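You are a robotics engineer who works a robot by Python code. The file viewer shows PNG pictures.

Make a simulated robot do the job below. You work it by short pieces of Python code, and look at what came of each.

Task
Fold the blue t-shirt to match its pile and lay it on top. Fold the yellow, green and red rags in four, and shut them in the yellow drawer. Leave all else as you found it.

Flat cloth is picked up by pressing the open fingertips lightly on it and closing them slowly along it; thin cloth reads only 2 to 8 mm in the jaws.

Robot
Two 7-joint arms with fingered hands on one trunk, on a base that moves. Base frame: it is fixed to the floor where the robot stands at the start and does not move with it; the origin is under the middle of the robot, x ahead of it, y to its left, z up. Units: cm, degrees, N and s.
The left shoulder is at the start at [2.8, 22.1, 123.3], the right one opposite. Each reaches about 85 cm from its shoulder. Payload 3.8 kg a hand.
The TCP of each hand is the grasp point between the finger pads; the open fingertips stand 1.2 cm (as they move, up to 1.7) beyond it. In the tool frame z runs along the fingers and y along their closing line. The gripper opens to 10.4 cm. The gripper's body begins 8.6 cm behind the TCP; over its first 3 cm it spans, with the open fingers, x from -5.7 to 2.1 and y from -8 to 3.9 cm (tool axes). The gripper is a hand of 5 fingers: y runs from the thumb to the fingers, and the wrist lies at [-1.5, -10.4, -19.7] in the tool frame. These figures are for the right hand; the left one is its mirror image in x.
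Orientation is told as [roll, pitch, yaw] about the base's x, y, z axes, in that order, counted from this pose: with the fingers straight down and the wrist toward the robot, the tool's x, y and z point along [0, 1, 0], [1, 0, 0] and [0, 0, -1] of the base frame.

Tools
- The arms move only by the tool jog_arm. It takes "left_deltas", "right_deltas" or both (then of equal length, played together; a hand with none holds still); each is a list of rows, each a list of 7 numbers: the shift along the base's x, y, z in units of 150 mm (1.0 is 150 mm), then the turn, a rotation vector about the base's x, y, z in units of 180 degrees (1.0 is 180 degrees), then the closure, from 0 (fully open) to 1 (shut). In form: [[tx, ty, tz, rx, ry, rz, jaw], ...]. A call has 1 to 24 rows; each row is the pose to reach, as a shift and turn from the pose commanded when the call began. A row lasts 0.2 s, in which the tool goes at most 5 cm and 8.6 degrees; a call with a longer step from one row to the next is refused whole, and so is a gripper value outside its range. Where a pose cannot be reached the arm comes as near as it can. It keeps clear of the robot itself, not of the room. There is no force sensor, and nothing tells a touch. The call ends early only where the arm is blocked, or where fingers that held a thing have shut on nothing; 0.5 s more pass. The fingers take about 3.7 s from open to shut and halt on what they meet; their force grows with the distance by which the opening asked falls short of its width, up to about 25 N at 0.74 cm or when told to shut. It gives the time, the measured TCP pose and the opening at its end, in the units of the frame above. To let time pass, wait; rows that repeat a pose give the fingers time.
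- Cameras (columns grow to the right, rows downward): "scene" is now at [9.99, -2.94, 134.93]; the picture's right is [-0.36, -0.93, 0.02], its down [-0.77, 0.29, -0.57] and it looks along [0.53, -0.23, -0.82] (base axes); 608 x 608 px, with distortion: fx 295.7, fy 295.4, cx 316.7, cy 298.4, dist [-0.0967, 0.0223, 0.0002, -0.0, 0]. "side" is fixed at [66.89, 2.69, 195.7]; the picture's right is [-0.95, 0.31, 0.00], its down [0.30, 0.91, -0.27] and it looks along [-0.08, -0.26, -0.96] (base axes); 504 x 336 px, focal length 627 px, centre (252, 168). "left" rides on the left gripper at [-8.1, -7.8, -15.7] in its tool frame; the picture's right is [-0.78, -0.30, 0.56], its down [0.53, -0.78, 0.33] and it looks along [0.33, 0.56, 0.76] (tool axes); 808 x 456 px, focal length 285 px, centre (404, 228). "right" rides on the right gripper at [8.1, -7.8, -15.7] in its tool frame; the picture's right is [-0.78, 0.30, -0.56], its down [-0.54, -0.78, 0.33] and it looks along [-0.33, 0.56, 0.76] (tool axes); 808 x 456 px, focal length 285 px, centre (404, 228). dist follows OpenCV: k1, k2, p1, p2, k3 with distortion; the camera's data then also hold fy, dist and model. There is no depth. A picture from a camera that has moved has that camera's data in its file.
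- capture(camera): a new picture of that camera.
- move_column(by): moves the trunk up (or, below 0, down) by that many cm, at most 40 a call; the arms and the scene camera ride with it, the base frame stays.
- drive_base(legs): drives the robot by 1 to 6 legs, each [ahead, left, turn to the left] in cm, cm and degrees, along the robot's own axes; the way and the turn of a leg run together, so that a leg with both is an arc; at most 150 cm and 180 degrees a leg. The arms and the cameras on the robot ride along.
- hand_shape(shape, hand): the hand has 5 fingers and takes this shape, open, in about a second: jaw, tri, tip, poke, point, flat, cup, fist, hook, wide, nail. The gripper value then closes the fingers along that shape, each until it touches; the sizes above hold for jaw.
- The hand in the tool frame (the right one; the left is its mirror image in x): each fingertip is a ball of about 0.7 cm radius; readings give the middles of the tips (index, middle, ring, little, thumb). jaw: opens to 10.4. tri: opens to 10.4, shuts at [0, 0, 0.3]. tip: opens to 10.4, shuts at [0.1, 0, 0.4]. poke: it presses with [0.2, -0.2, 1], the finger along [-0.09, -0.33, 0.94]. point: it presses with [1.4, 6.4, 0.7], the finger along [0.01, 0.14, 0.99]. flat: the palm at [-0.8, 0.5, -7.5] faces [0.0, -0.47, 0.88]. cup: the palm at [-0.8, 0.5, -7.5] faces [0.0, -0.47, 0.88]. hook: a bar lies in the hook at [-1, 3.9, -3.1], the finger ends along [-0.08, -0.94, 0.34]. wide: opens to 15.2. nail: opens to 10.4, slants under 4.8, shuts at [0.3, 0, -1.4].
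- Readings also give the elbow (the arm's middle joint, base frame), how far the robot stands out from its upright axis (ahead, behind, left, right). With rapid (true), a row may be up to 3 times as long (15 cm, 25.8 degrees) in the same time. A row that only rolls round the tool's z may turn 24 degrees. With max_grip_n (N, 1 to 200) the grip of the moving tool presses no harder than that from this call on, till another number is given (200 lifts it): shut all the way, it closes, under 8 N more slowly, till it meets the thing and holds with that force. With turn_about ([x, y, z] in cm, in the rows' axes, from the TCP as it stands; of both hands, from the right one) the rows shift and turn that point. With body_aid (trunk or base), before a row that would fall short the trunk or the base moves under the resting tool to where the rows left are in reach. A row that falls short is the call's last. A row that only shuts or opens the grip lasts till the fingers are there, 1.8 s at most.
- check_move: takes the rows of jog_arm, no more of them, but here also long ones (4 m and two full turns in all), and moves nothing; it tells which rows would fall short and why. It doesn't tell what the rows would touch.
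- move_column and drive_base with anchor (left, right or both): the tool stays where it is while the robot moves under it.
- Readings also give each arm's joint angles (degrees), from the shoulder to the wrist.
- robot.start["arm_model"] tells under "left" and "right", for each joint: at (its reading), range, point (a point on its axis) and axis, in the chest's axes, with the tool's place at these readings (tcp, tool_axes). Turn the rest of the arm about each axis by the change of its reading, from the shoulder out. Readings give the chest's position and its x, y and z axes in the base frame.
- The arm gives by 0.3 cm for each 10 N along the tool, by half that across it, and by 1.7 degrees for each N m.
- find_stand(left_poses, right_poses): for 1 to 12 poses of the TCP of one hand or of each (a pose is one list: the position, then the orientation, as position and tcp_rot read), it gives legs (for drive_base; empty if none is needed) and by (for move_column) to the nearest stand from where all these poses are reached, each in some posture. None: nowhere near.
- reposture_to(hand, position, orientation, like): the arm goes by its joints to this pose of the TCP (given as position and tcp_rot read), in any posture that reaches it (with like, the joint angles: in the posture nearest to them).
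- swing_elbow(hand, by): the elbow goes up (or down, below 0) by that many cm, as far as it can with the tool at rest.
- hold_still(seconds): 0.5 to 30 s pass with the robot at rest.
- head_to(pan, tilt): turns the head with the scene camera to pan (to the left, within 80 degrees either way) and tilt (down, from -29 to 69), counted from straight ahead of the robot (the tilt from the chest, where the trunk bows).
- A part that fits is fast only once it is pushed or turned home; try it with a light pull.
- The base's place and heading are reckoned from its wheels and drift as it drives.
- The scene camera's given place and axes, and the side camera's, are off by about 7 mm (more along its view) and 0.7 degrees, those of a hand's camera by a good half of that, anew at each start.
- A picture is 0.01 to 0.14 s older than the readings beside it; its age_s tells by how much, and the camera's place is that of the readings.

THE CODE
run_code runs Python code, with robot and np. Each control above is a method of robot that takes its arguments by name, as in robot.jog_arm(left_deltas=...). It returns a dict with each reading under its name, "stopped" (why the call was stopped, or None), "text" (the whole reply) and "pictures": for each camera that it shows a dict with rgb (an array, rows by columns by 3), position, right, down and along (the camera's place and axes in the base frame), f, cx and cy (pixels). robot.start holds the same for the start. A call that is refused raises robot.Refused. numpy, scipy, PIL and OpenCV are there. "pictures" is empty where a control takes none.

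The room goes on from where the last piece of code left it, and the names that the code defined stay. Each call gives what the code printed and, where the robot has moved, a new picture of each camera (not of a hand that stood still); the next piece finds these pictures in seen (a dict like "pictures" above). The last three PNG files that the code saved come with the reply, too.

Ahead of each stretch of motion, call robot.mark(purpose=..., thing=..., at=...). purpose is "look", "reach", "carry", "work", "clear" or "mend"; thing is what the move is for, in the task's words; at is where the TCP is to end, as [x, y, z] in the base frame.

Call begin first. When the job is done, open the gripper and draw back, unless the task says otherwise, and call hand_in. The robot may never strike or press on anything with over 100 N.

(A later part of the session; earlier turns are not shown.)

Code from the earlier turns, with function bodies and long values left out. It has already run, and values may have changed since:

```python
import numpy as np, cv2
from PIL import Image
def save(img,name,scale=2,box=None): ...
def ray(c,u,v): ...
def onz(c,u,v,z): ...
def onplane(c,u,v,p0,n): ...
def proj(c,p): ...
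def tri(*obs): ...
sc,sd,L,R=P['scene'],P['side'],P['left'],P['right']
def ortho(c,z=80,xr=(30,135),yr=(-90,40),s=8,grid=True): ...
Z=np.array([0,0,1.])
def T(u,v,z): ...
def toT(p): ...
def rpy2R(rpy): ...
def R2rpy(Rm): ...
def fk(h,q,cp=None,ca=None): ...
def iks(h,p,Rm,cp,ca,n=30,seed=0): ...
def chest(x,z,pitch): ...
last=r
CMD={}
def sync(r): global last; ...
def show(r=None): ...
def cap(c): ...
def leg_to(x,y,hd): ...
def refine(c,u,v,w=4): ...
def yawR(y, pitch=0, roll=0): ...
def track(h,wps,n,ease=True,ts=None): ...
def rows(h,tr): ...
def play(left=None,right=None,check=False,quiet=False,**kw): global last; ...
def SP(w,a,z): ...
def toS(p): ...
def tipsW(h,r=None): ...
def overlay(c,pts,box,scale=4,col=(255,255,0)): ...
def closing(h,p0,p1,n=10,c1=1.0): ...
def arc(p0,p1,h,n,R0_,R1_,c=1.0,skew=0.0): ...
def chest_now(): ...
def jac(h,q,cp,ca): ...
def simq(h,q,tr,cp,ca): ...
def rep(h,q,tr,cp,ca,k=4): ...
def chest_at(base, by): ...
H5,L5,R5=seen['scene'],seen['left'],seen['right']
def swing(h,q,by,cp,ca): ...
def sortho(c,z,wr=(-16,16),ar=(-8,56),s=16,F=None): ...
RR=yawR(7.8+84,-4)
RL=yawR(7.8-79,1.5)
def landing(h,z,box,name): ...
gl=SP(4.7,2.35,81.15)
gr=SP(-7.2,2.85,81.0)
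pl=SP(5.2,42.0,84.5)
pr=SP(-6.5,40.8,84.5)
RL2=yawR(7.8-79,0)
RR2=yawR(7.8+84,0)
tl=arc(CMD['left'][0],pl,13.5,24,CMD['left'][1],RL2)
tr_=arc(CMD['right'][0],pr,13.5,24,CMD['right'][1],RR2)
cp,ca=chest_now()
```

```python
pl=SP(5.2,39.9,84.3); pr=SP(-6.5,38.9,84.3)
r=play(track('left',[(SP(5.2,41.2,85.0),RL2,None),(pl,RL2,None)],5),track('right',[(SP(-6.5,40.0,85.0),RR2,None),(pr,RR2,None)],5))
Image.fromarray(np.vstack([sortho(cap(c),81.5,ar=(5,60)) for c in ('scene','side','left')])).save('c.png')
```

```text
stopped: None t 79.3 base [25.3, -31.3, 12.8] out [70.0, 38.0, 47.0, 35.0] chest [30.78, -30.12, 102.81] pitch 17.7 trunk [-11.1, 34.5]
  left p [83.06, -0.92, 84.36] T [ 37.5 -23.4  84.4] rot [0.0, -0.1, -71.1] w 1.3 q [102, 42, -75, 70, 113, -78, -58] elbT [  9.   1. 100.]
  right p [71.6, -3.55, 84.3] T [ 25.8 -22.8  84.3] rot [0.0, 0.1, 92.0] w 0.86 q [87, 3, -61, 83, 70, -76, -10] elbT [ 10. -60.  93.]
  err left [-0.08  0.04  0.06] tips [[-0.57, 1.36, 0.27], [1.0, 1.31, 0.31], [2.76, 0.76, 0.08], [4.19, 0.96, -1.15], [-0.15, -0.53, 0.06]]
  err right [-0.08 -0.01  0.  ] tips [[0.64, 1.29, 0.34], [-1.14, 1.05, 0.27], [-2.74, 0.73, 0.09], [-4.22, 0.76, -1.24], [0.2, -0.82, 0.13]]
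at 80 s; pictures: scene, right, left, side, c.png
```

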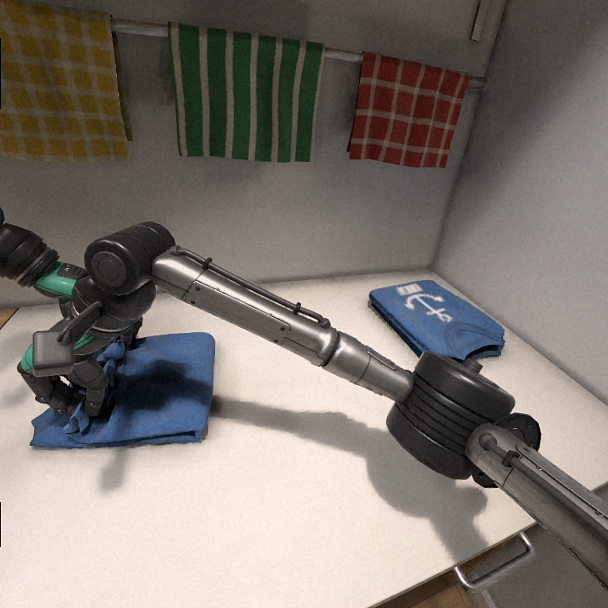

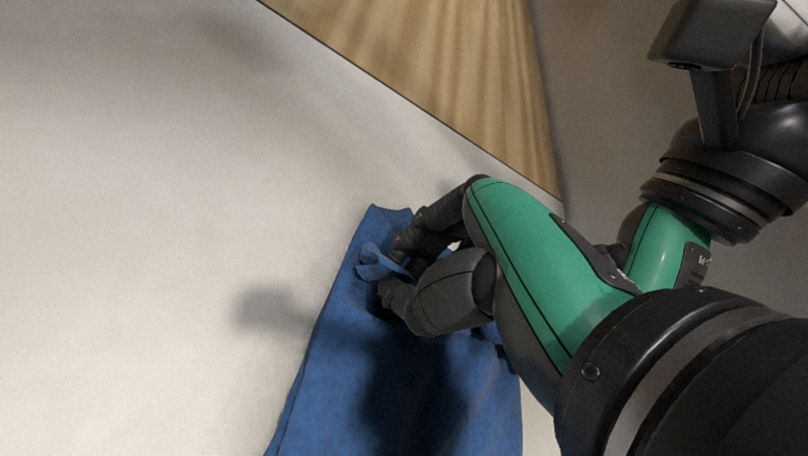

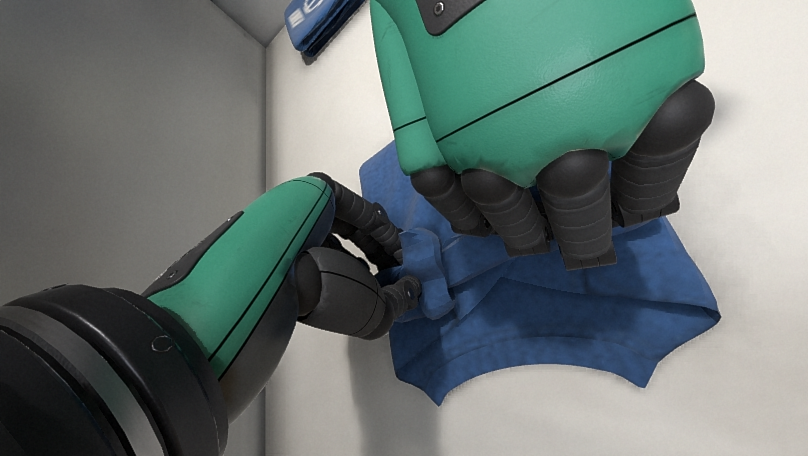

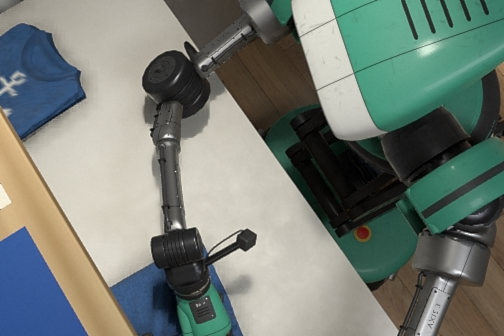

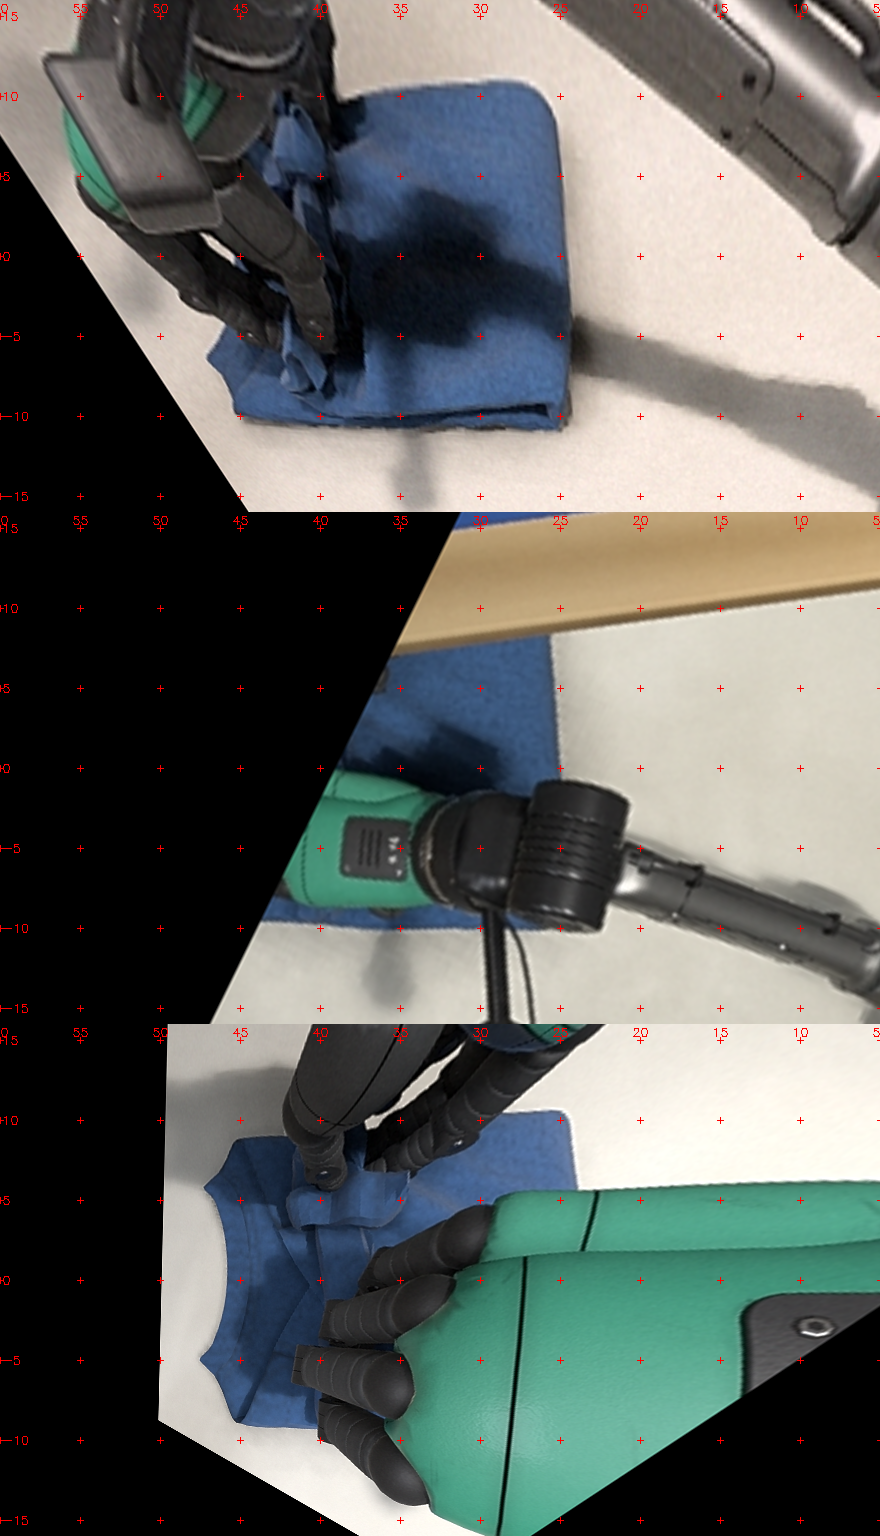

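```python
robot.mark(purpose='clear',thing='blue t-shirt: let the hem go',at=list(SP(5.2,50,89)))
tl=track('left',[(SP(5.2,40.3,84.3),RL2,0.83),(SP(5.2,41.5,84.0),RL2,0.7),(SP(5.2,48.5,83.3),RL2,0.62),(SP(5.2,51,89),RL2,0.6)],17,ts=[3,6,13,17],ease=False)
tr_=track('right',[(SP(-6.5,39.3,84.3),RR2,0.85),(SP(-6.5,40.5,84.0),RR2,0.72),(SP(-6.5,47.5,83.2),RR2,0.64),(SP(-6.5,48.5,89),RR2,0.6)],17,ts=[3,6,13,17],ease=False)
rep('left',last['left_joint angles'],tl,cp,ca,8); rep('right',last['right_joint angles'],tr_,cp,ca,8)
play(tl,tr_,check=True)
r=play(tl,tr_)
Image.fromarray(np.vstack([sortho(cap(c),81.5,ar=(5,60)) for c in ('scene','right','left')])).save('c.png')
```

```text
left 0 [102, 42, -75, 69, 113, -78, -59] elbT [  9.   1. 100.] wrT [ 39. -13. 104.] res 0.0
   left 8 [101, 44, -75, 66, 114, -81, -64] elbT [  8.   2. 100.] wrT [ 39.  -9. 103.] res 0.0
   left 16 [107, 45, -73, 54, 116, -91, -71] elbT [  8.   2. 102.] wrT [ 40.  -2. 109.] res 0.0
   right 0 [87, 3, -61, 83, 70, -76, -10] elbT [ 10. -60.  92.] wrT [ 25. -33. 104.] res 0.0
   right 8 [89, -5, -63, 73, 69, -74, -11] elbT [ 10. -56.  93.] wrT [ 25. -29. 103.] res 0.0
   right 16 [98, -17, -60, 56, 71, -75, -13] elbT [  9. -50.  98.] wrT [ 26. -24. 109.] res 0.0
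every row is in reach
left fingertips at the last pose, as now bent (base frame): [[81.4, 8.6, 88.7], [82.9, 9.1, 88.7], [84.5, 10.2, 88.9], [85.9, 10.5, 90.2], [81.3, 10.6, 88.9]]
right fingertips at the last pose, as now bent (base frame): [[69.7, 7.1, 88.6], [71.4, 7.1, 88.7], [73.0, 6.7, 88.9], [74.5, 6.9, 90.2], [70.1, 5.1, 88.8]]
stopped: None t 85.0 base [25.3, -31.3, 12.8] out [70.0, 38.0, 47.0, 35.0] chest [30.79, -30.11, 102.78] pitch 17.7 trunk [-11.1, 34.5]
  left p [81.57, 10.04, 89.02] T [ 39.1 -12.5  89. ] rot [0.1, -0.2, -71.1] w 4.14 q [106, 45, -73, 55, 115, -91, -70] elbT [  8.   2. 102.]
  right p [70.34, 5.88, 88.96] T [ 27.1 -13.4  89. ] rot [-0.1, 0.0, 92.0] w 4.08 q [112, -12, -82, 57, 96, -62, -12] elbT [ 10. -52. 104.]
  err left [-0.06  0.01  0.02] tips [[-0.71, 2.66, 0.43], [1.11, 2.77, 0.37], [2.77, 2.94, -0.1], [4.3, 2.92, -1.26], [-0.05, -2.84, 0.24]]
  err right [-0.04 -0.09 -0.04] tips [[0.62, 2.82, 0.34], [-1.13, 2.67, 0.4], [-2.77, 2.79, 0.04], [-4.25, 3.07, -1.2], [0.05, -2.79, 0.34]]
at 85 s; pictures: scene, right, left, side, c.png
```

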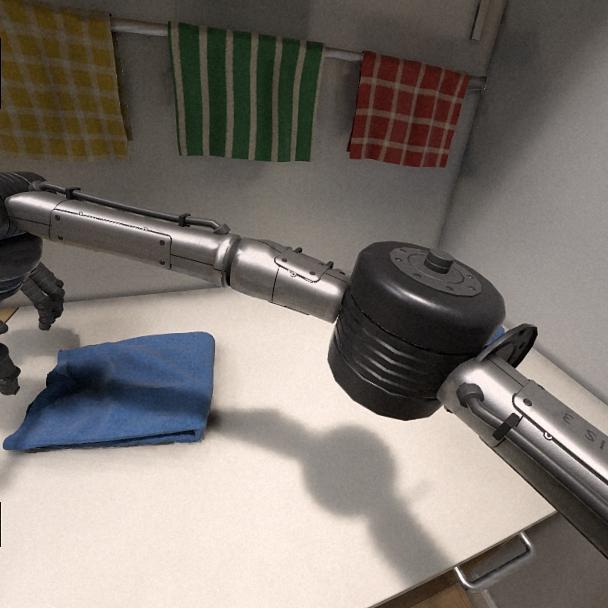

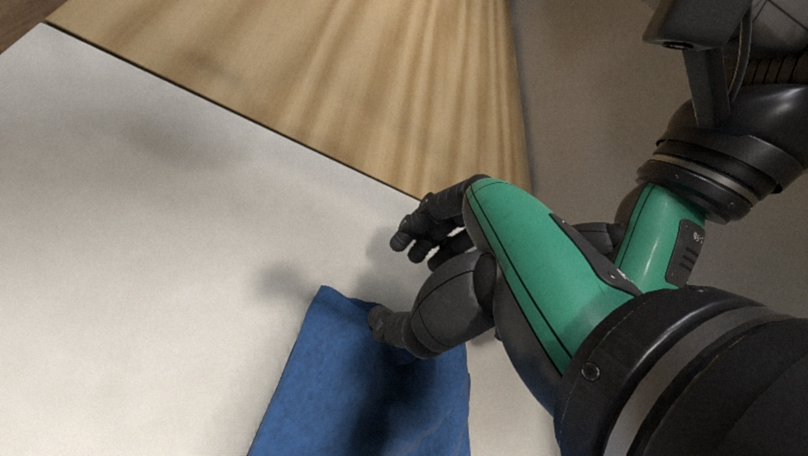

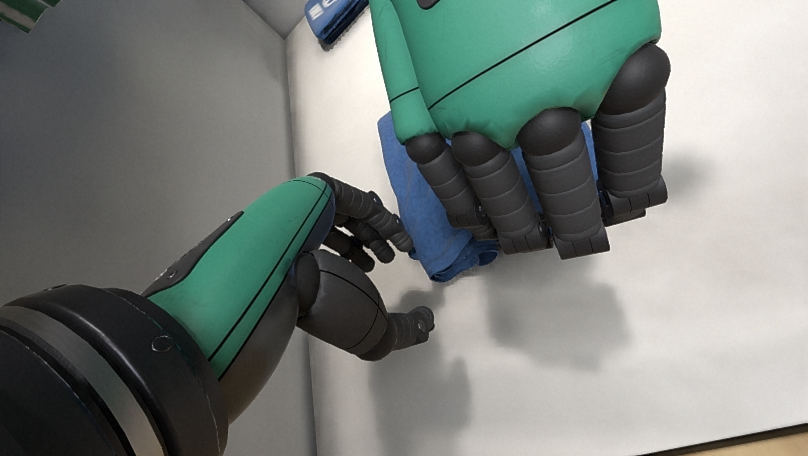

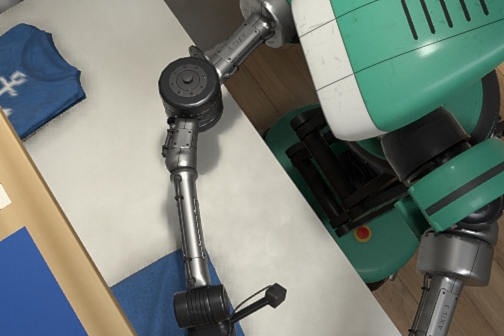

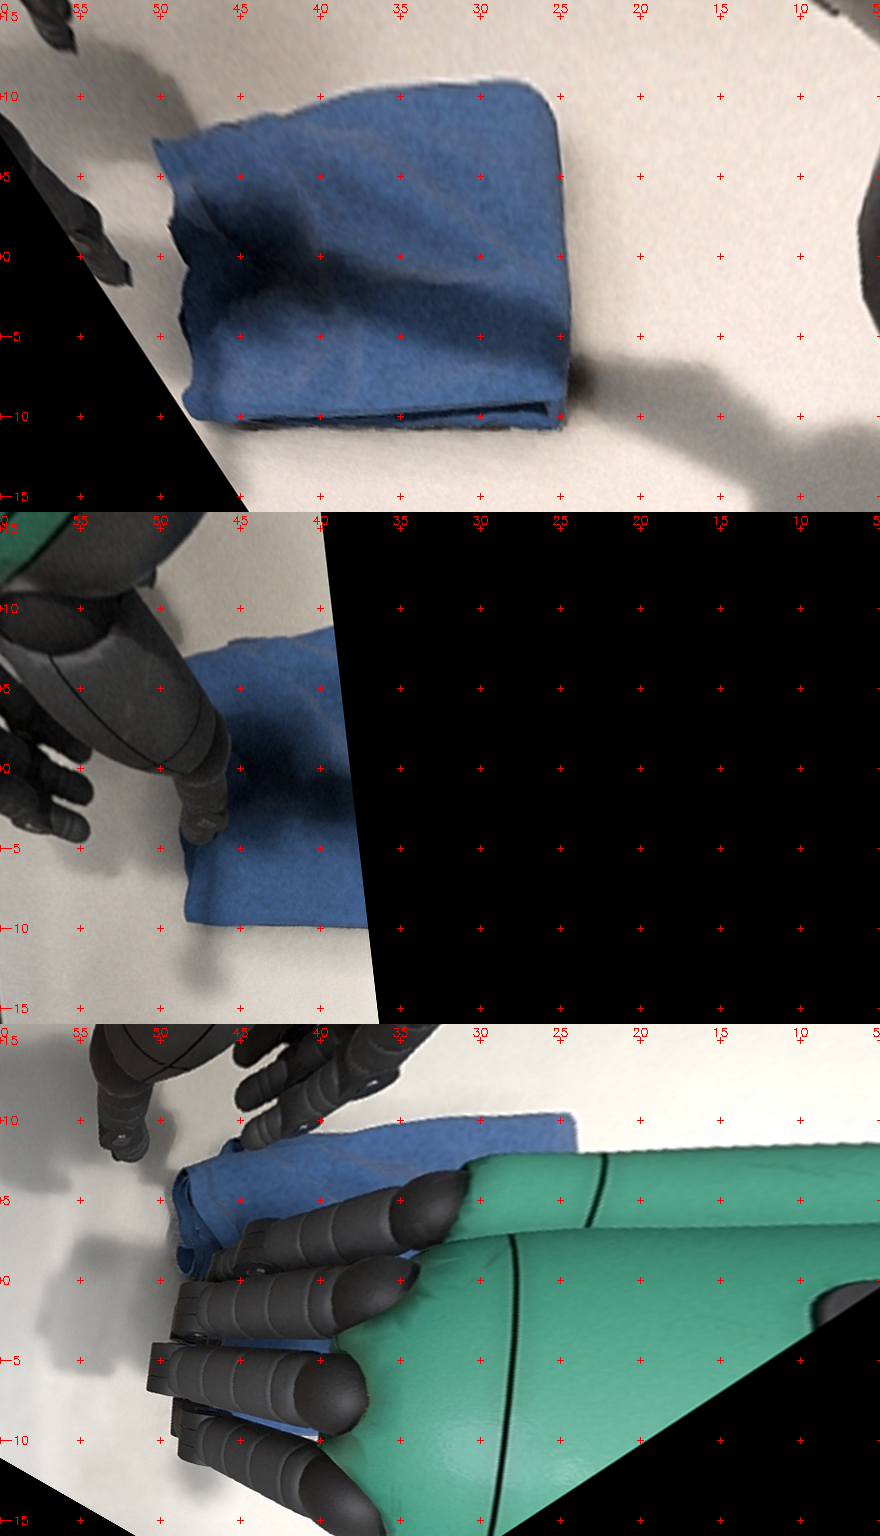

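```python
pa=np.radians(21); PC=np.array([96.5,-57.5,0])
def PP(p,q,z): return PC+p*np.array([np.cos(pa),np.sin(pa),0])+q*np.array([-np.sin(pa),np.cos(pa),0])+z*Z
def toP(x): d=np.array(x)-PC; return np.array([d@[np.cos(pa),np.sin(pa),0],d@[-np.sin(pa),np.cos(pa),0],d[2]])
Image.fromarray(np.hstack([sortho(c,84.0,wr=(-20,20),ar=(-16,16),s=13,F=PP) for c in (sc,H5,seen['side'])])).save('a.png')
cp,ca=chest_now()
RG=yawR(7.8+88,-12); g=SP(-0.6,26.3,81.6)
t0=track('right',[(SP(-1,28,88),RG,0.55),(g,RG,None)],10)
q=rep('right',last['right_joint angles'],t0,cp,ca,5)
sv=[x.copy() if hasattr(x,'copy') else x for x in CMD['right']]
for pit in (0,-20,-35):
    CMD['right']=[g,RG,1.0]
    t1=track('right',[(SP(-2,27,96),yawR(7.8+80,pit/2),1),(SP(-4,15,108),yawR(65,pit),1),(PP(-15,0,109),yawR(21,pit),1),(PP(-2,0,100),yawR(21,pit/2),1),(PP(11,0,88),yawR(21,0),1)],30)
    print(pit); rep('right',q,t1,cp,ca,4)
CMD['right']=sv
```

```text
right 0 [111, -6, -82, 64, 96, -61, -11] elbT [ 11. -55. 104.] wrT [ 26. -27. 109.] res 0.0
   right 5 [102, 26, -75, 88, 103, -59, -26] elbT [  9. -72.  99.] wrT [ 29. -46. 106.] res 0.0
   right 9 [93, 33, -75, 90, 104, -54, -36] elbT [  6. -74.  96.] wrT [ 29. -50.  99.] res 0.0
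0
   right 0 [96, 32, -75, 91, 103, -56, -31] elbT [  7. -74.  97.] wrT [ 29. -50. 101.] res 0.0
   right 4 [111, 27, -75, 89, 102, -69, -15] elbT [  8. -72. 104.] wrT [ 27. -46. 113.] res 0.0
   right 8 [125, 35, -71, 92, 104, -80, 4] elbT [  5. -75. 110.] wrT [ 22. -52. 126.] res 0.0
   right 12 [129, 60, -68, 104, 105, -88, 12] elbT [ -4. -84. 109.] wrT [ 15. -66. 128.] res 0.0
   right 16 [130, 80, -67, 98, 100, -97, 3] elbT [-13. -88. 106.] wrT [ 10. -83. 129.] res 0.0
   right 20 [127, 77, -71, 90, 91, -91, 6] elbT [-11. -88. 106.] wrT [ 15. -85. 126.] res 0.0
   right 24 [116, 62, -77, 73, 86, -74, 2] elbT [ -4. -85. 105.] wrT [ 27. -84. 116.] res 0.0
   right 28 [110, 48, -79, 53, 86, -64, -5] elbT [  2. -81. 103.] wrT [ 34. -83. 109.] res 0.0
   right 29 [109, 45, -79, 48, 87, -63, -7] elbT [  3. -79. 103.] wrT [ 36. -83. 108.] res 0.0
-20
   right 0 [95, 33, -75, 91, 103, -55, -32] elbT [  7. -74.  97.] wrT [ 28. -50. 101.] res 0.0
   right 4 [107, 32, -73, 94, 103, -61, -16] elbT [  7. -74. 102.] wrT [ 26. -49. 112.] res 0.0
   right 8 [117, 46, -67, 105, 101, -63, 5] elbT [  2. -80. 106.] wrT [ 19. -56. 122.] res 0.0
   right 12 [118, 75, -61, 119, 104, -66, 11] elbT [-10. -88. 105.] wrT [ 10. -69. 123.] res 0.0
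   right 16 [118, 97, -59, 111, 106, -71, 0] elbT [-21. -89. 103.] wrT [  4. -84. 124.] res 0.0
   right 20 [114, 89, -61, 102, 92, -73, 7] elbT [-17. -89. 103.] wrT [ 10. -85. 122.] res 0.0
   right 24 [108, 67, -69, 81, 83, -68, 4] elbT [ -6. -86. 103.] wrT [ 25. -84. 115.] res 0.0
   right 28 [106, 49, -72, 55, 82, -65, -4] elbT [  2. -81. 102.] wrT [ 34. -83. 109.] res 0.0
   right 29 [106, 44, -72, 48, 82, -65, -7] elbT [  4. -79. 102.] wrT [ 36. -83. 108.] res 0.0
-35
   right 0 [95, 33, -75, 92, 104, -54, -33] elbT [  6. -75.  96.] wrT [ 28. -50. 101.] res 0.0
   right 4 [103, 35, -71, 97, 103, -55, -18] elbT [  6. -76. 100.] wrT [ 26. -51. 110.] res 0.0
   right 8 [109, 54, -63, 114, 98, -49, 4] elbT [ -0. -83. 104.] wrT [ 17. -59. 118.] res 0.0
   right 12 [108, 88, -57, 128, 104, -44, 8] elbT [-16. -89. 103.] wrT [  7. -71. 119.] res 0.0
   right 16 [110, 111, -59, 120, 115, -47, -8] elbT [-28. -87. 103.] wrT [  0. -85. 119.] res 0.0
   right 20 [100, 99, -53, 111, 96, -53, 7] elbT [-22. -89. 104.] wrT [  7. -86. 119.] res 0.0
   right 24 [98, 70, -58, 86, 80, -64, 6] elbT [ -7. -87. 101.] wrT [ 23. -84. 114.] res 0.0
   right 28 [101, 48, -63, 56, 76, -67, -4] elbT [  2. -81. 101.] wrT [ 34. -83. 109.] res 0.0
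   right 29 [102, 43, -63, 48, 76, -67, -8] elbT [  4. -79. 101.] wrT [ 36. -83. 108.] res 0.0
at 85 s; pictures: a.png
```

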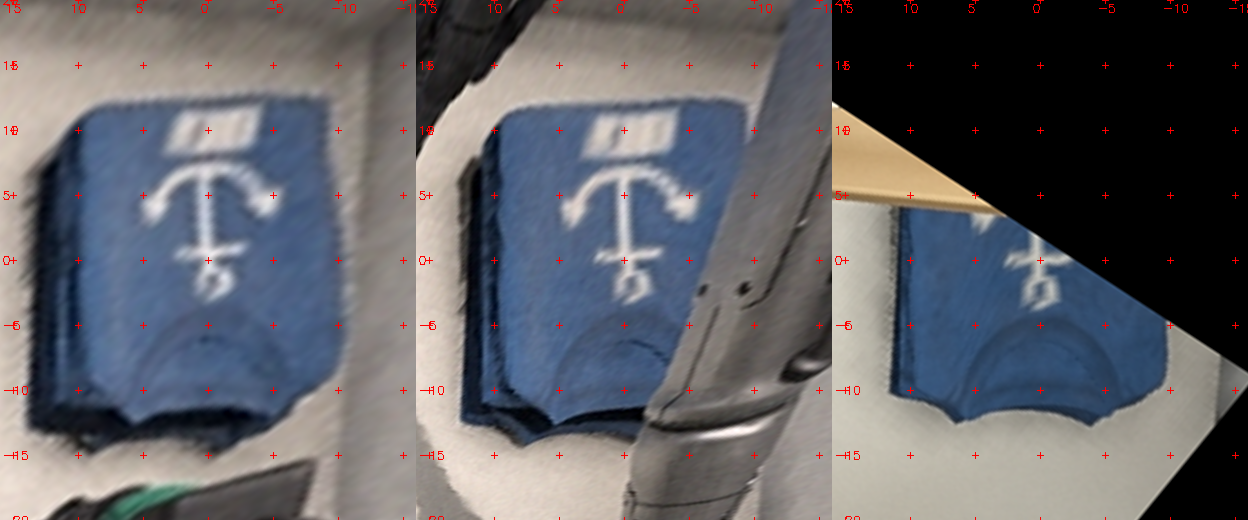

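```python
RG=yawR(7.8+91,-7); g=SP(-0.9,26.2,85.0)
t0=track('right',[(SP(-2,33,89),yawR(7.8+89,-4),0.58),(SP(-0.9,26.6,87.3),RG,0.57),(g,RG,0.57)],12,ts=[6,10,12])
robot.mark(purpose='reach',thing='folded blue t-shirt, at its fold',at=list(g))
r=play(right=t0)
b=landing('right',80.3,(280,150,520,420),'b.png')
Image.fromarray(np.vstack([sortho(cap(c),81.2,ar=(5,60)) for c in ('scene','right','left')])).save('c.png')
print([toS(p).round(1) for p in tipsW('right')])
```

```text
stopped: None t 87.9 base [25.3, -31.3, 12.8] out [70.0, 38.0, 47.0, 42.0] chest [30.79, -30.11, 102.76] pitch 17.8 trunk [-11.1, 34.5]
  left p [81.56, 10.04, 89.03] T [ 39.  -12.5  89. ] rot [0.1, -0.2, -71.1] w 4.14 q [106, 45, -73, 55, 115, -91, -70] elbT [  8.   2. 102.]
  right p [78.94, -15.45, 85.03] T [ 29.6 -36.3  85. ] rot [0.1, -6.7, 98.7] w 4.42 q [102, 30, -79, 88, 108, -60, -34] elbT [  8. -73.  99.]
  err right [-0.01 -0.09  0.03] tips [[0.64, 2.9, 0.42], [-1.04, 3.02, 0.37], [-2.83, 2.98, 0.03], [-4.32, 3.29, -1.16], [-0.02, -3.05, 0.32]]
[array([-1.6, 29. , 85. ]), array([ 0.1, 29.2, 85. ]), array([ 1.9, 29.1, 85.3]), array([ 3.3, 29.3, 86.6]), array([-0.9, 23.1, 84.4])]
at 88 s; pictures: scene, right, side, b.png, c.png
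```

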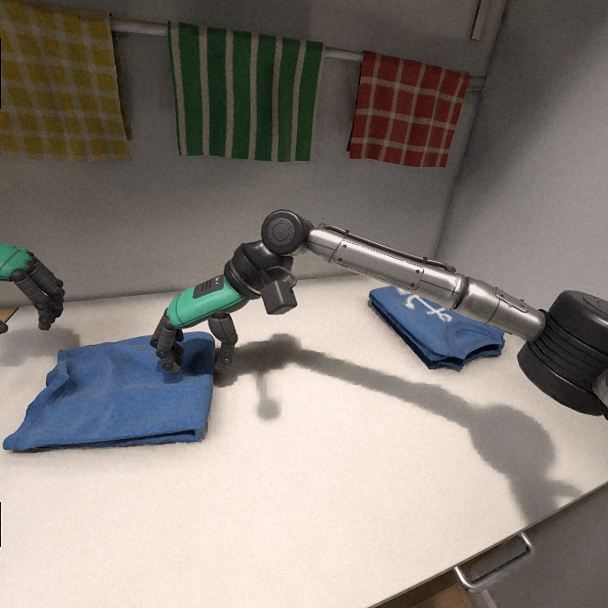

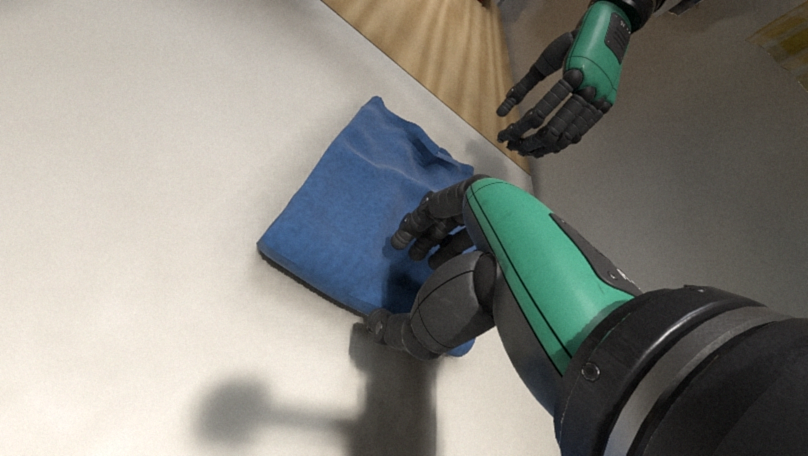

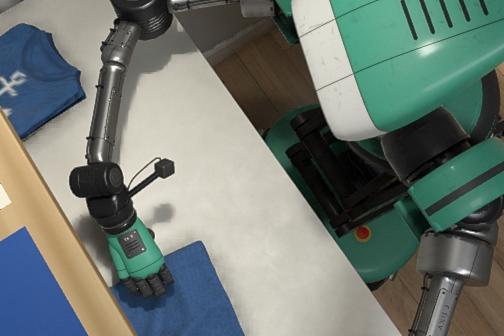

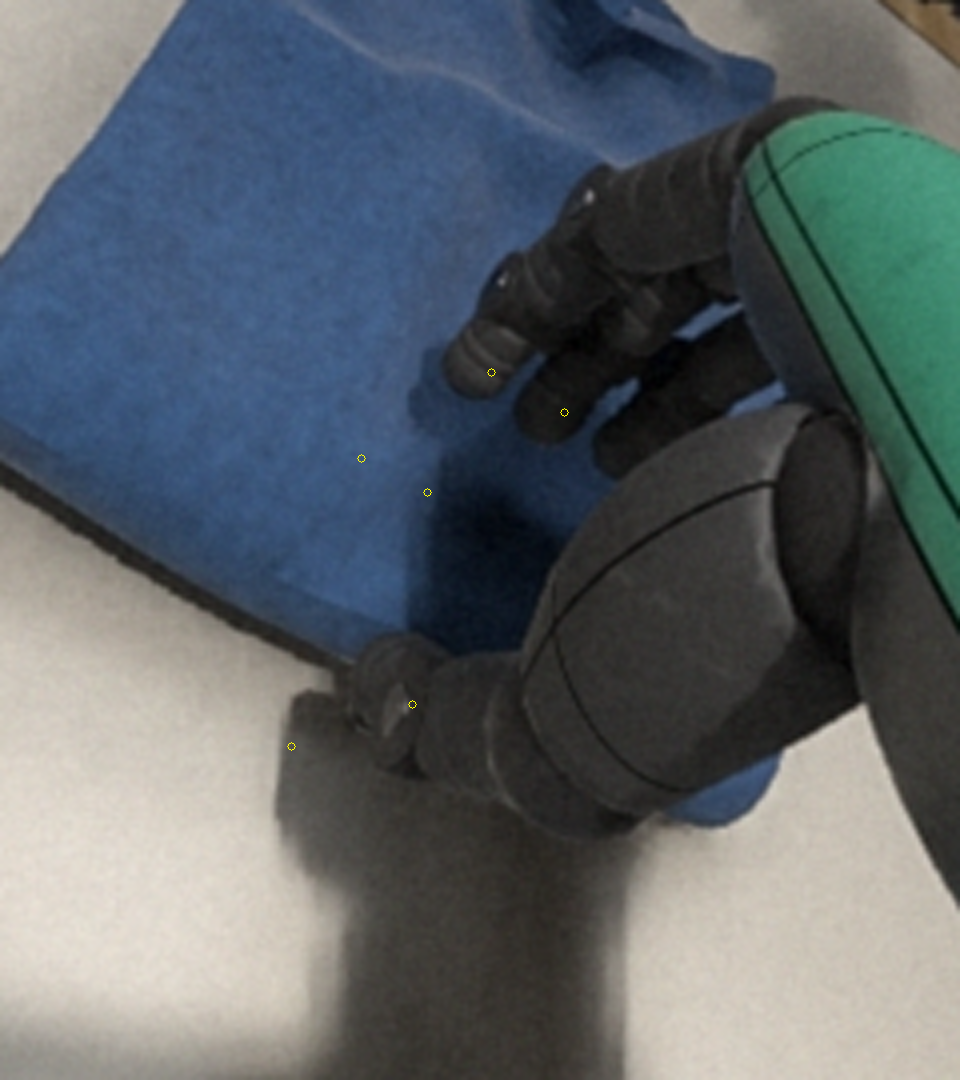

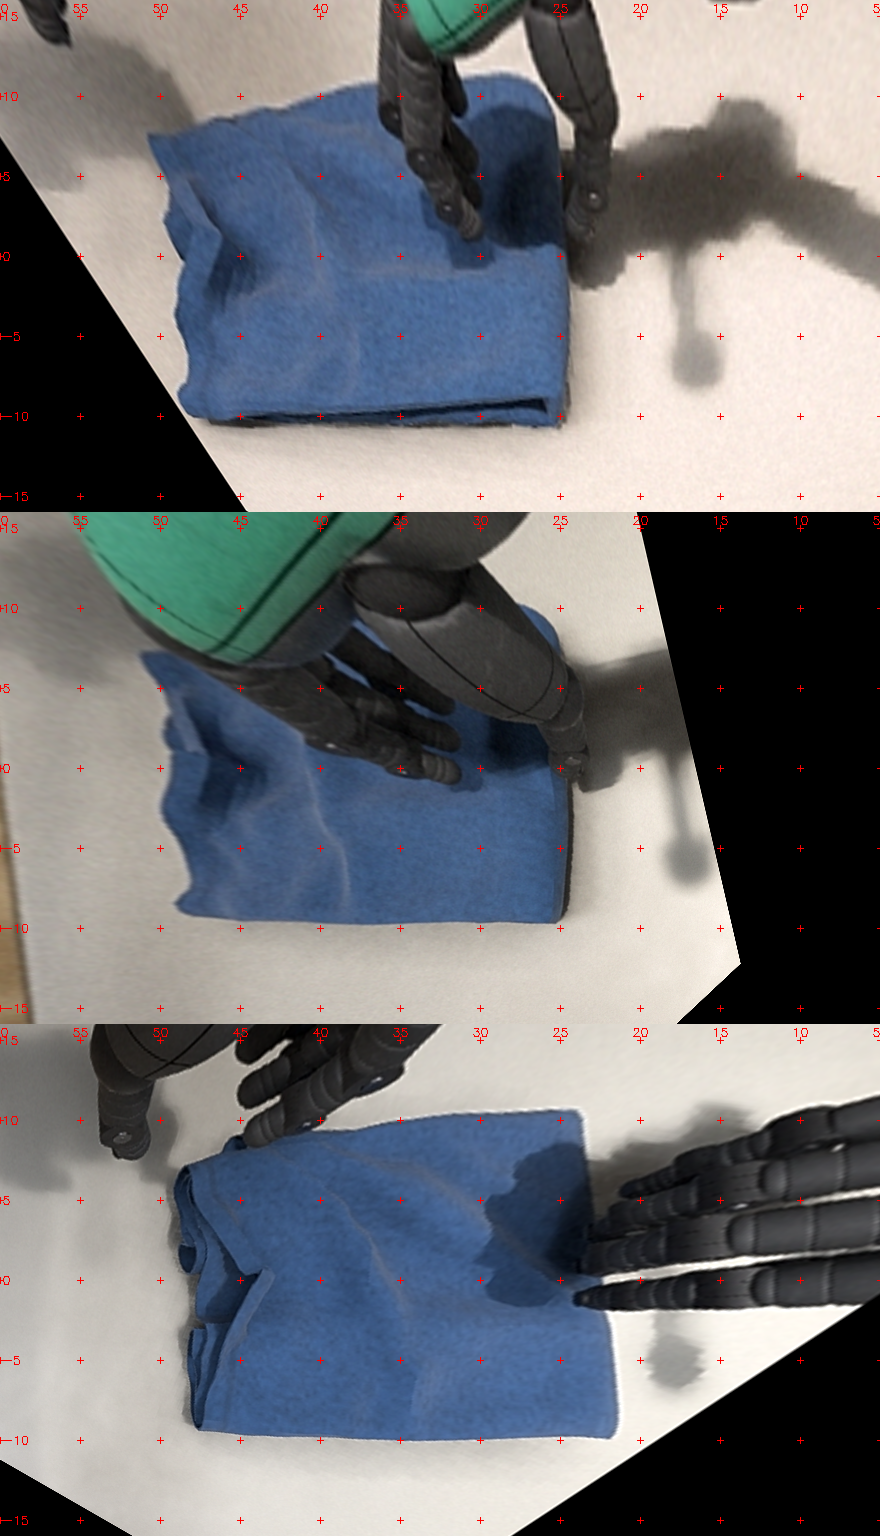

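```python
g=SP(-0.3,26.7,81.2)
r=play(right=track('right',[(SP(-0.4,26.6,83.3),RG,None),(g,RG,None)],6))
save(cap('right')['rgb'],'b.png',4,(280,150,520,380)); print([toS(p).round(2) for p in tipsW('right')])
```

```text
stopped: None t 89.4 base [25.3, -31.3, 12.8] out [70.0, 38.0, 47.0, 41.0] chest [30.76, -30.13, 102.77] pitch 17.7 trunk [-11.1, 34.5]
  left p [81.54, 10.03, 89.06] T [ 39.  -12.5  89.1] rot [0.1, -0.2, -71.1] w 4.14 q [106, 45, -73, 55, 115, -91, -70] elbT [  8.   2. 102.]
  right p [79.44, -14.89, 81.39] T [ 30.2 -35.9  81.4] rot [0.0, -6.8, 98.7] w 4.42 q [98, 29, -80, 86, 106, -58, -37] elbT [  8. -73.  97.]
  err right [-0.04 -0.1   0.19] tips [[0.64, 2.9, 0.42], [-1.05, 2.88, 0.41], [-2.83, 2.98, 0.03], [-4.32, 3.29, -1.16], [-0.02, -3.05, 0.32]]
[array([-1.04, 29.52, 81.32]), array([ 0.65, 29.53, 81.32]), array([ 2.43, 29.61, 81.71]), array([ 3.92, 29.8 , 82.93]), array([-0.29, 23.61, 80.71])]
at 90 s; pictures: scene, right, side, b.png
```

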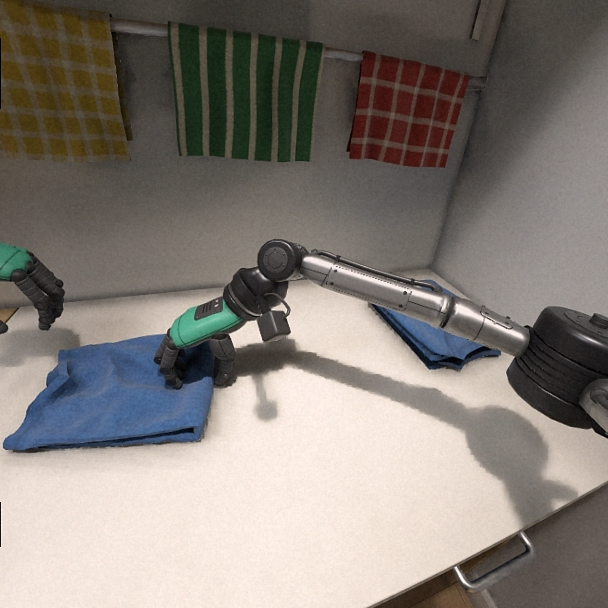

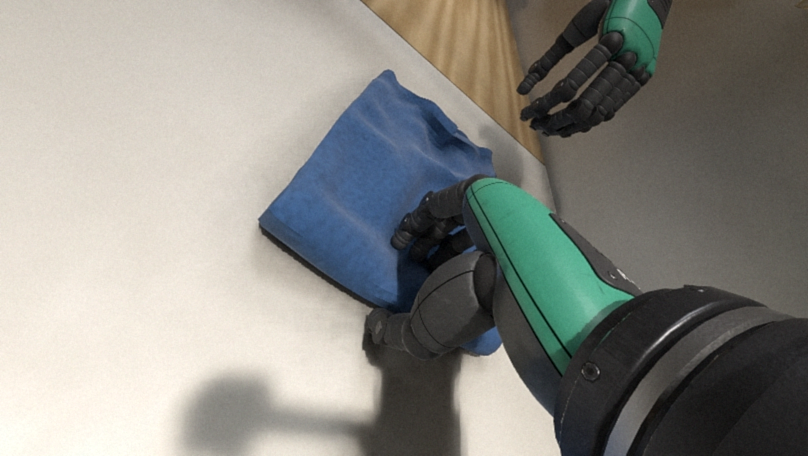

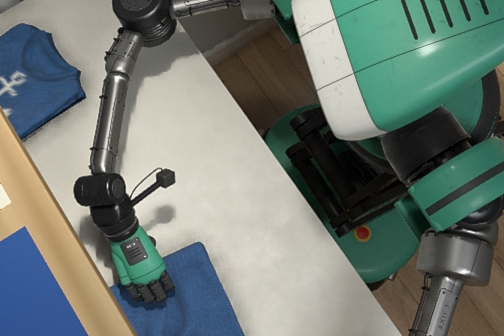

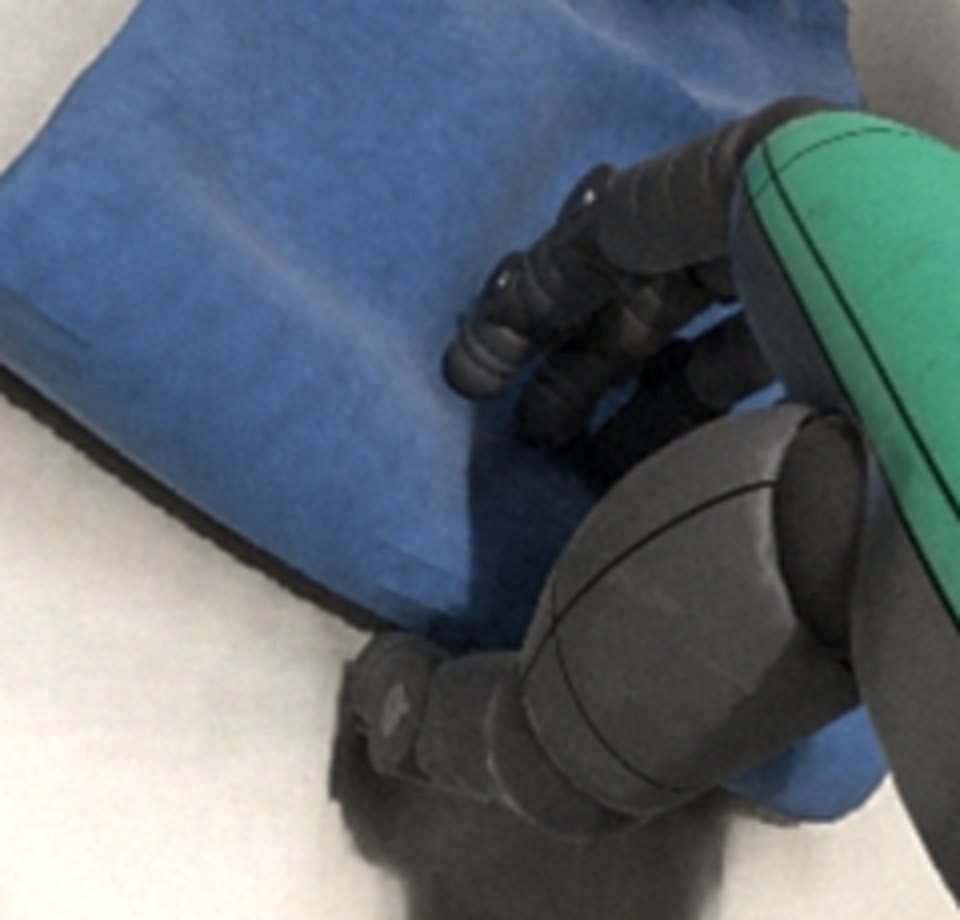

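```python
robot.mark(purpose='work',thing='folded blue t-shirt: pinch its fold',at=list(g))
r=play(right=closing('right',SP(-0.3,26.7,81.12),SP(-0.3,27.3,80.92),11),max_grip_n=16)
save(cap('right')['rgb'],'b.png',4,(240,120,520,380)); print([toS(p).round(2) for p in tipsW('right')])
Image.fromarray(np.vstack([sortho(cap(c),81.2,ar=(5,60)) for c in ('scene','left')])).save('c.png')
```

```text
stopped: None t 93.0 base [25.3, -31.3, 12.8] out [70.0, 38.0, 47.0, 40.0] chest [30.71, -30.14, 102.76] pitch 17.7 trunk [-11.1, 34.5]
  left p [81.48, 10.0, 89.05] T [ 39.  -12.5  89. ] rot [0.1, -0.2, -71.1] w 4.14 q [106, 45, -73, 55, 115, -91, -70] elbT [  8.   2. 102.]
  right p [79.38, -14.24, 81.46] T [ 30.3 -35.2  81.5] rot [-0.3, -7.3, 98.8] w 0.92 q [98, 28, -79, 85, 105, -58, -37] elbT [  8. -72.  97.]
  err right [-0.02 -0.05  0.54] tips [[0.61, 1.23, 0.43], [-1.09, 1.05, 0.32], [-2.76, 0.8, -0.08], [-4.31, 0.89, -1.21], [0.05, -0.36, 0.09]]
[array([-0.95, 28.52, 81.19]), array([ 0.75, 28.36, 81.28]), array([ 2.42, 28.09, 81.66]), array([ 3.97, 28.06, 82.8 ]), array([-0.37, 26.91, 81.32])]
at 93 s; pictures: scene, right, side, b.png, c.png
```

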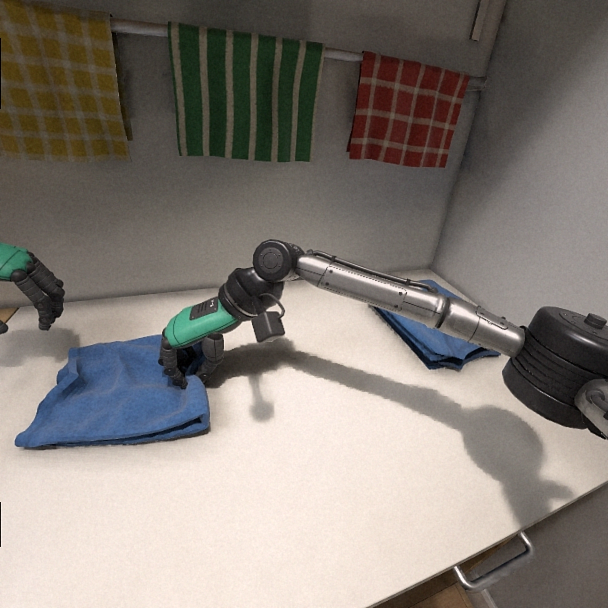

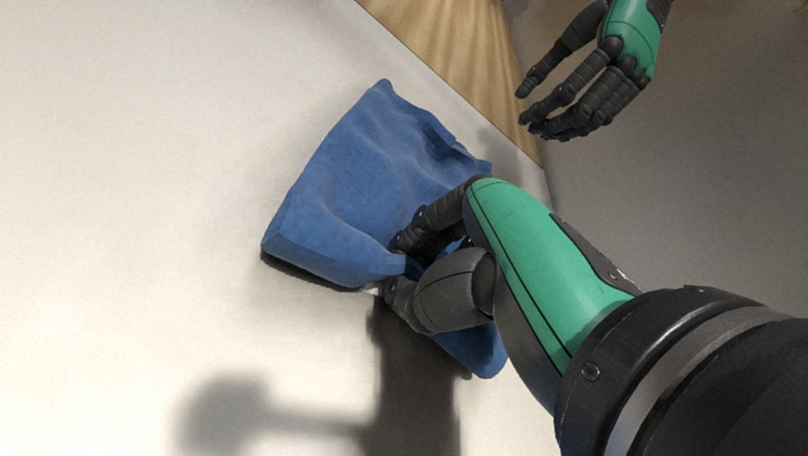

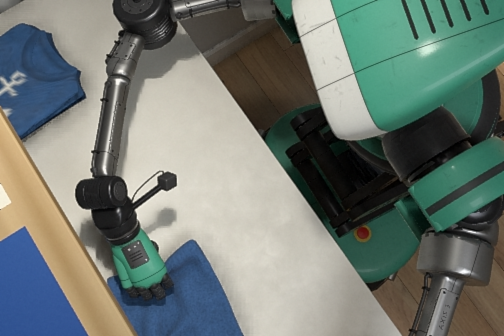

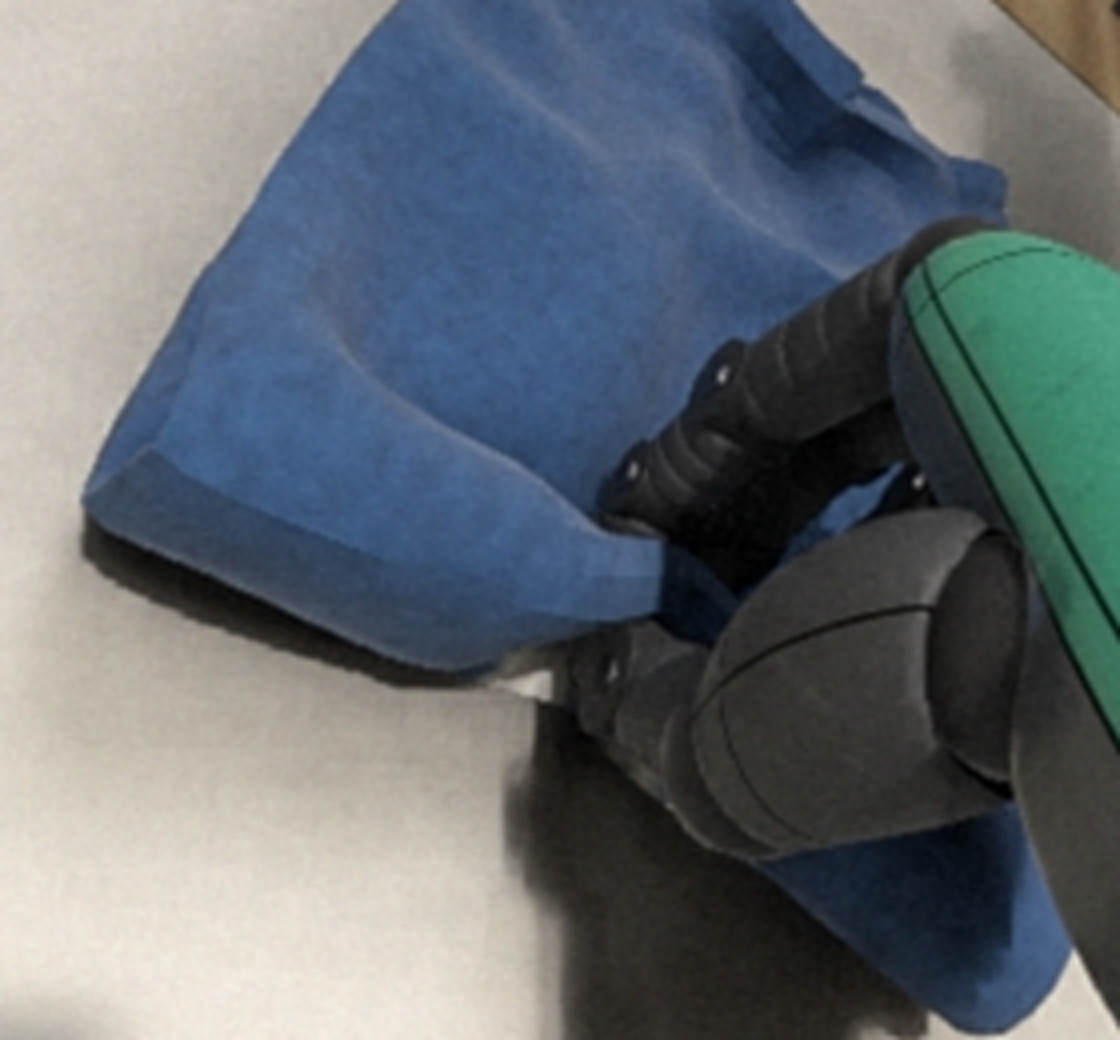

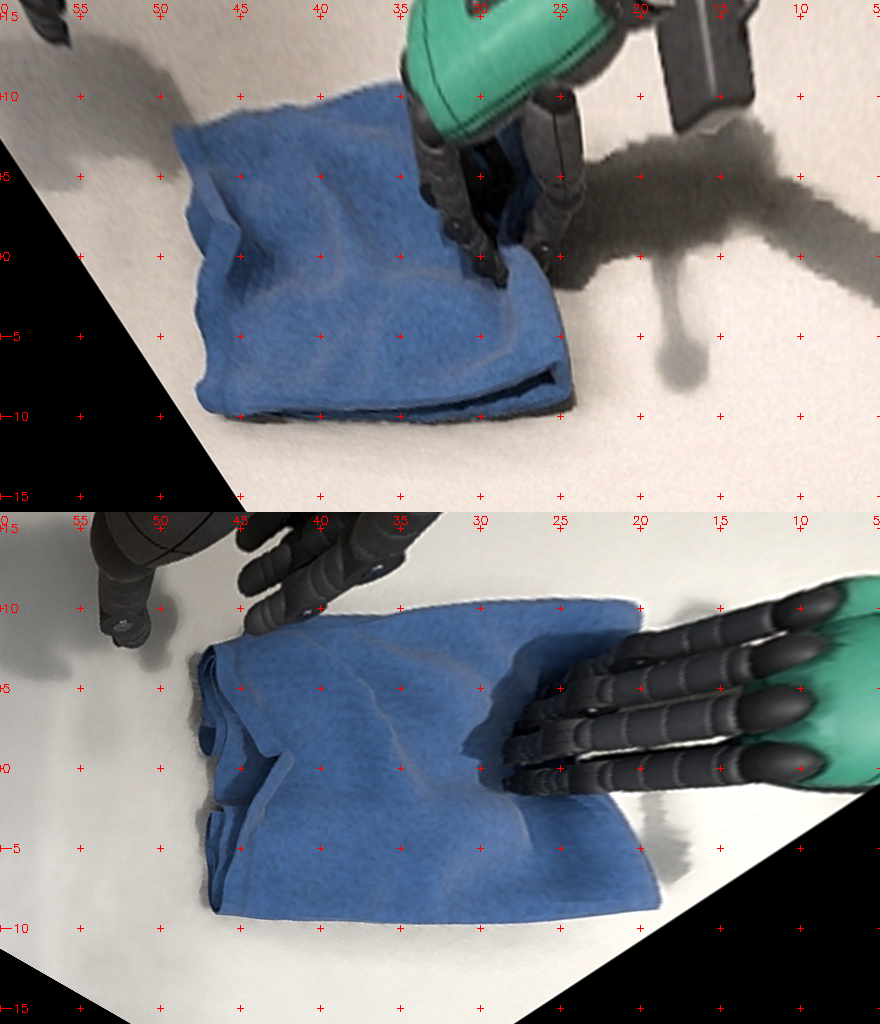

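```python
robot.mark(purpose='carry',thing='folded blue t-shirt to its pile',at=list(PP(10,0,87.5)))
t1=track('right',[(SP(-0.4,28.5,88),yawR(7.8+91,-5),1),(SP(-1,31,98),yawR(7.8+90,-3),1),(SP(-3,27,108),yawR(7.8+80,-3),1)],14)
cp,ca=chest_now(); rep('right',last['right_joint angles'],t1,cp,ca,5)
r=play(right=t1)
save(cap('left')['rgb'],'a.png',1.5)
```

```text
right 0 [99, 27, -79, 84, 105, -59, -36] elbT [  8. -72.  98.] wrT [ 30. -48. 101.] res 0.0
   right 5 [110, 21, -76, 78, 108, -68, -29] elbT [ 10. -69. 103.] wrT [ 30. -45. 111.] res 0.0
   right 10 [122, 18, -73, 74, 111, -76, -19] elbT [  9. -67. 109.] wrT [ 28. -44. 123.] res 0.0
   right 13 [126, 22, -72, 77, 112, -79, -13] elbT [  8. -69. 111.] wrT [ 26. -46. 127.] res 0.0
stopped: None t 96.4 base [25.3, -31.3, 12.8] out [70.0, 38.0, 47.0, 38.0] chest [30.81, -30.12, 102.78] pitch 17.8 trunk [-11.1, 34.5]
  left p [81.6, 10.05, 89.04] T [ 39.1 -12.5  89. ] rot [0.0, -0.2, -71.1] w 4.14 q [106, 45, -73, 55, 115, -91, -70] elbT [  8.   2. 102.]
  right p [76.76, -14.91, 108.06] T [ 27.6 -35.2 108.1] rot [-0.1, -2.9, 88.2] w 0.48 q [127, 22, -73, 77, 113, -78, -14] elbT [  8. -69. 112.]
  err right [-0.   -0.05  0.06] tips [[0.52, 1.13, 0.41], [-1.03, 0.99, 0.38], [-2.71, 0.44, -0.03], [-4.23, 0.57, -1.19], [0.09, -0.32, 0.1]]
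at 97 s; pictures: scene, right, side, a.png
```

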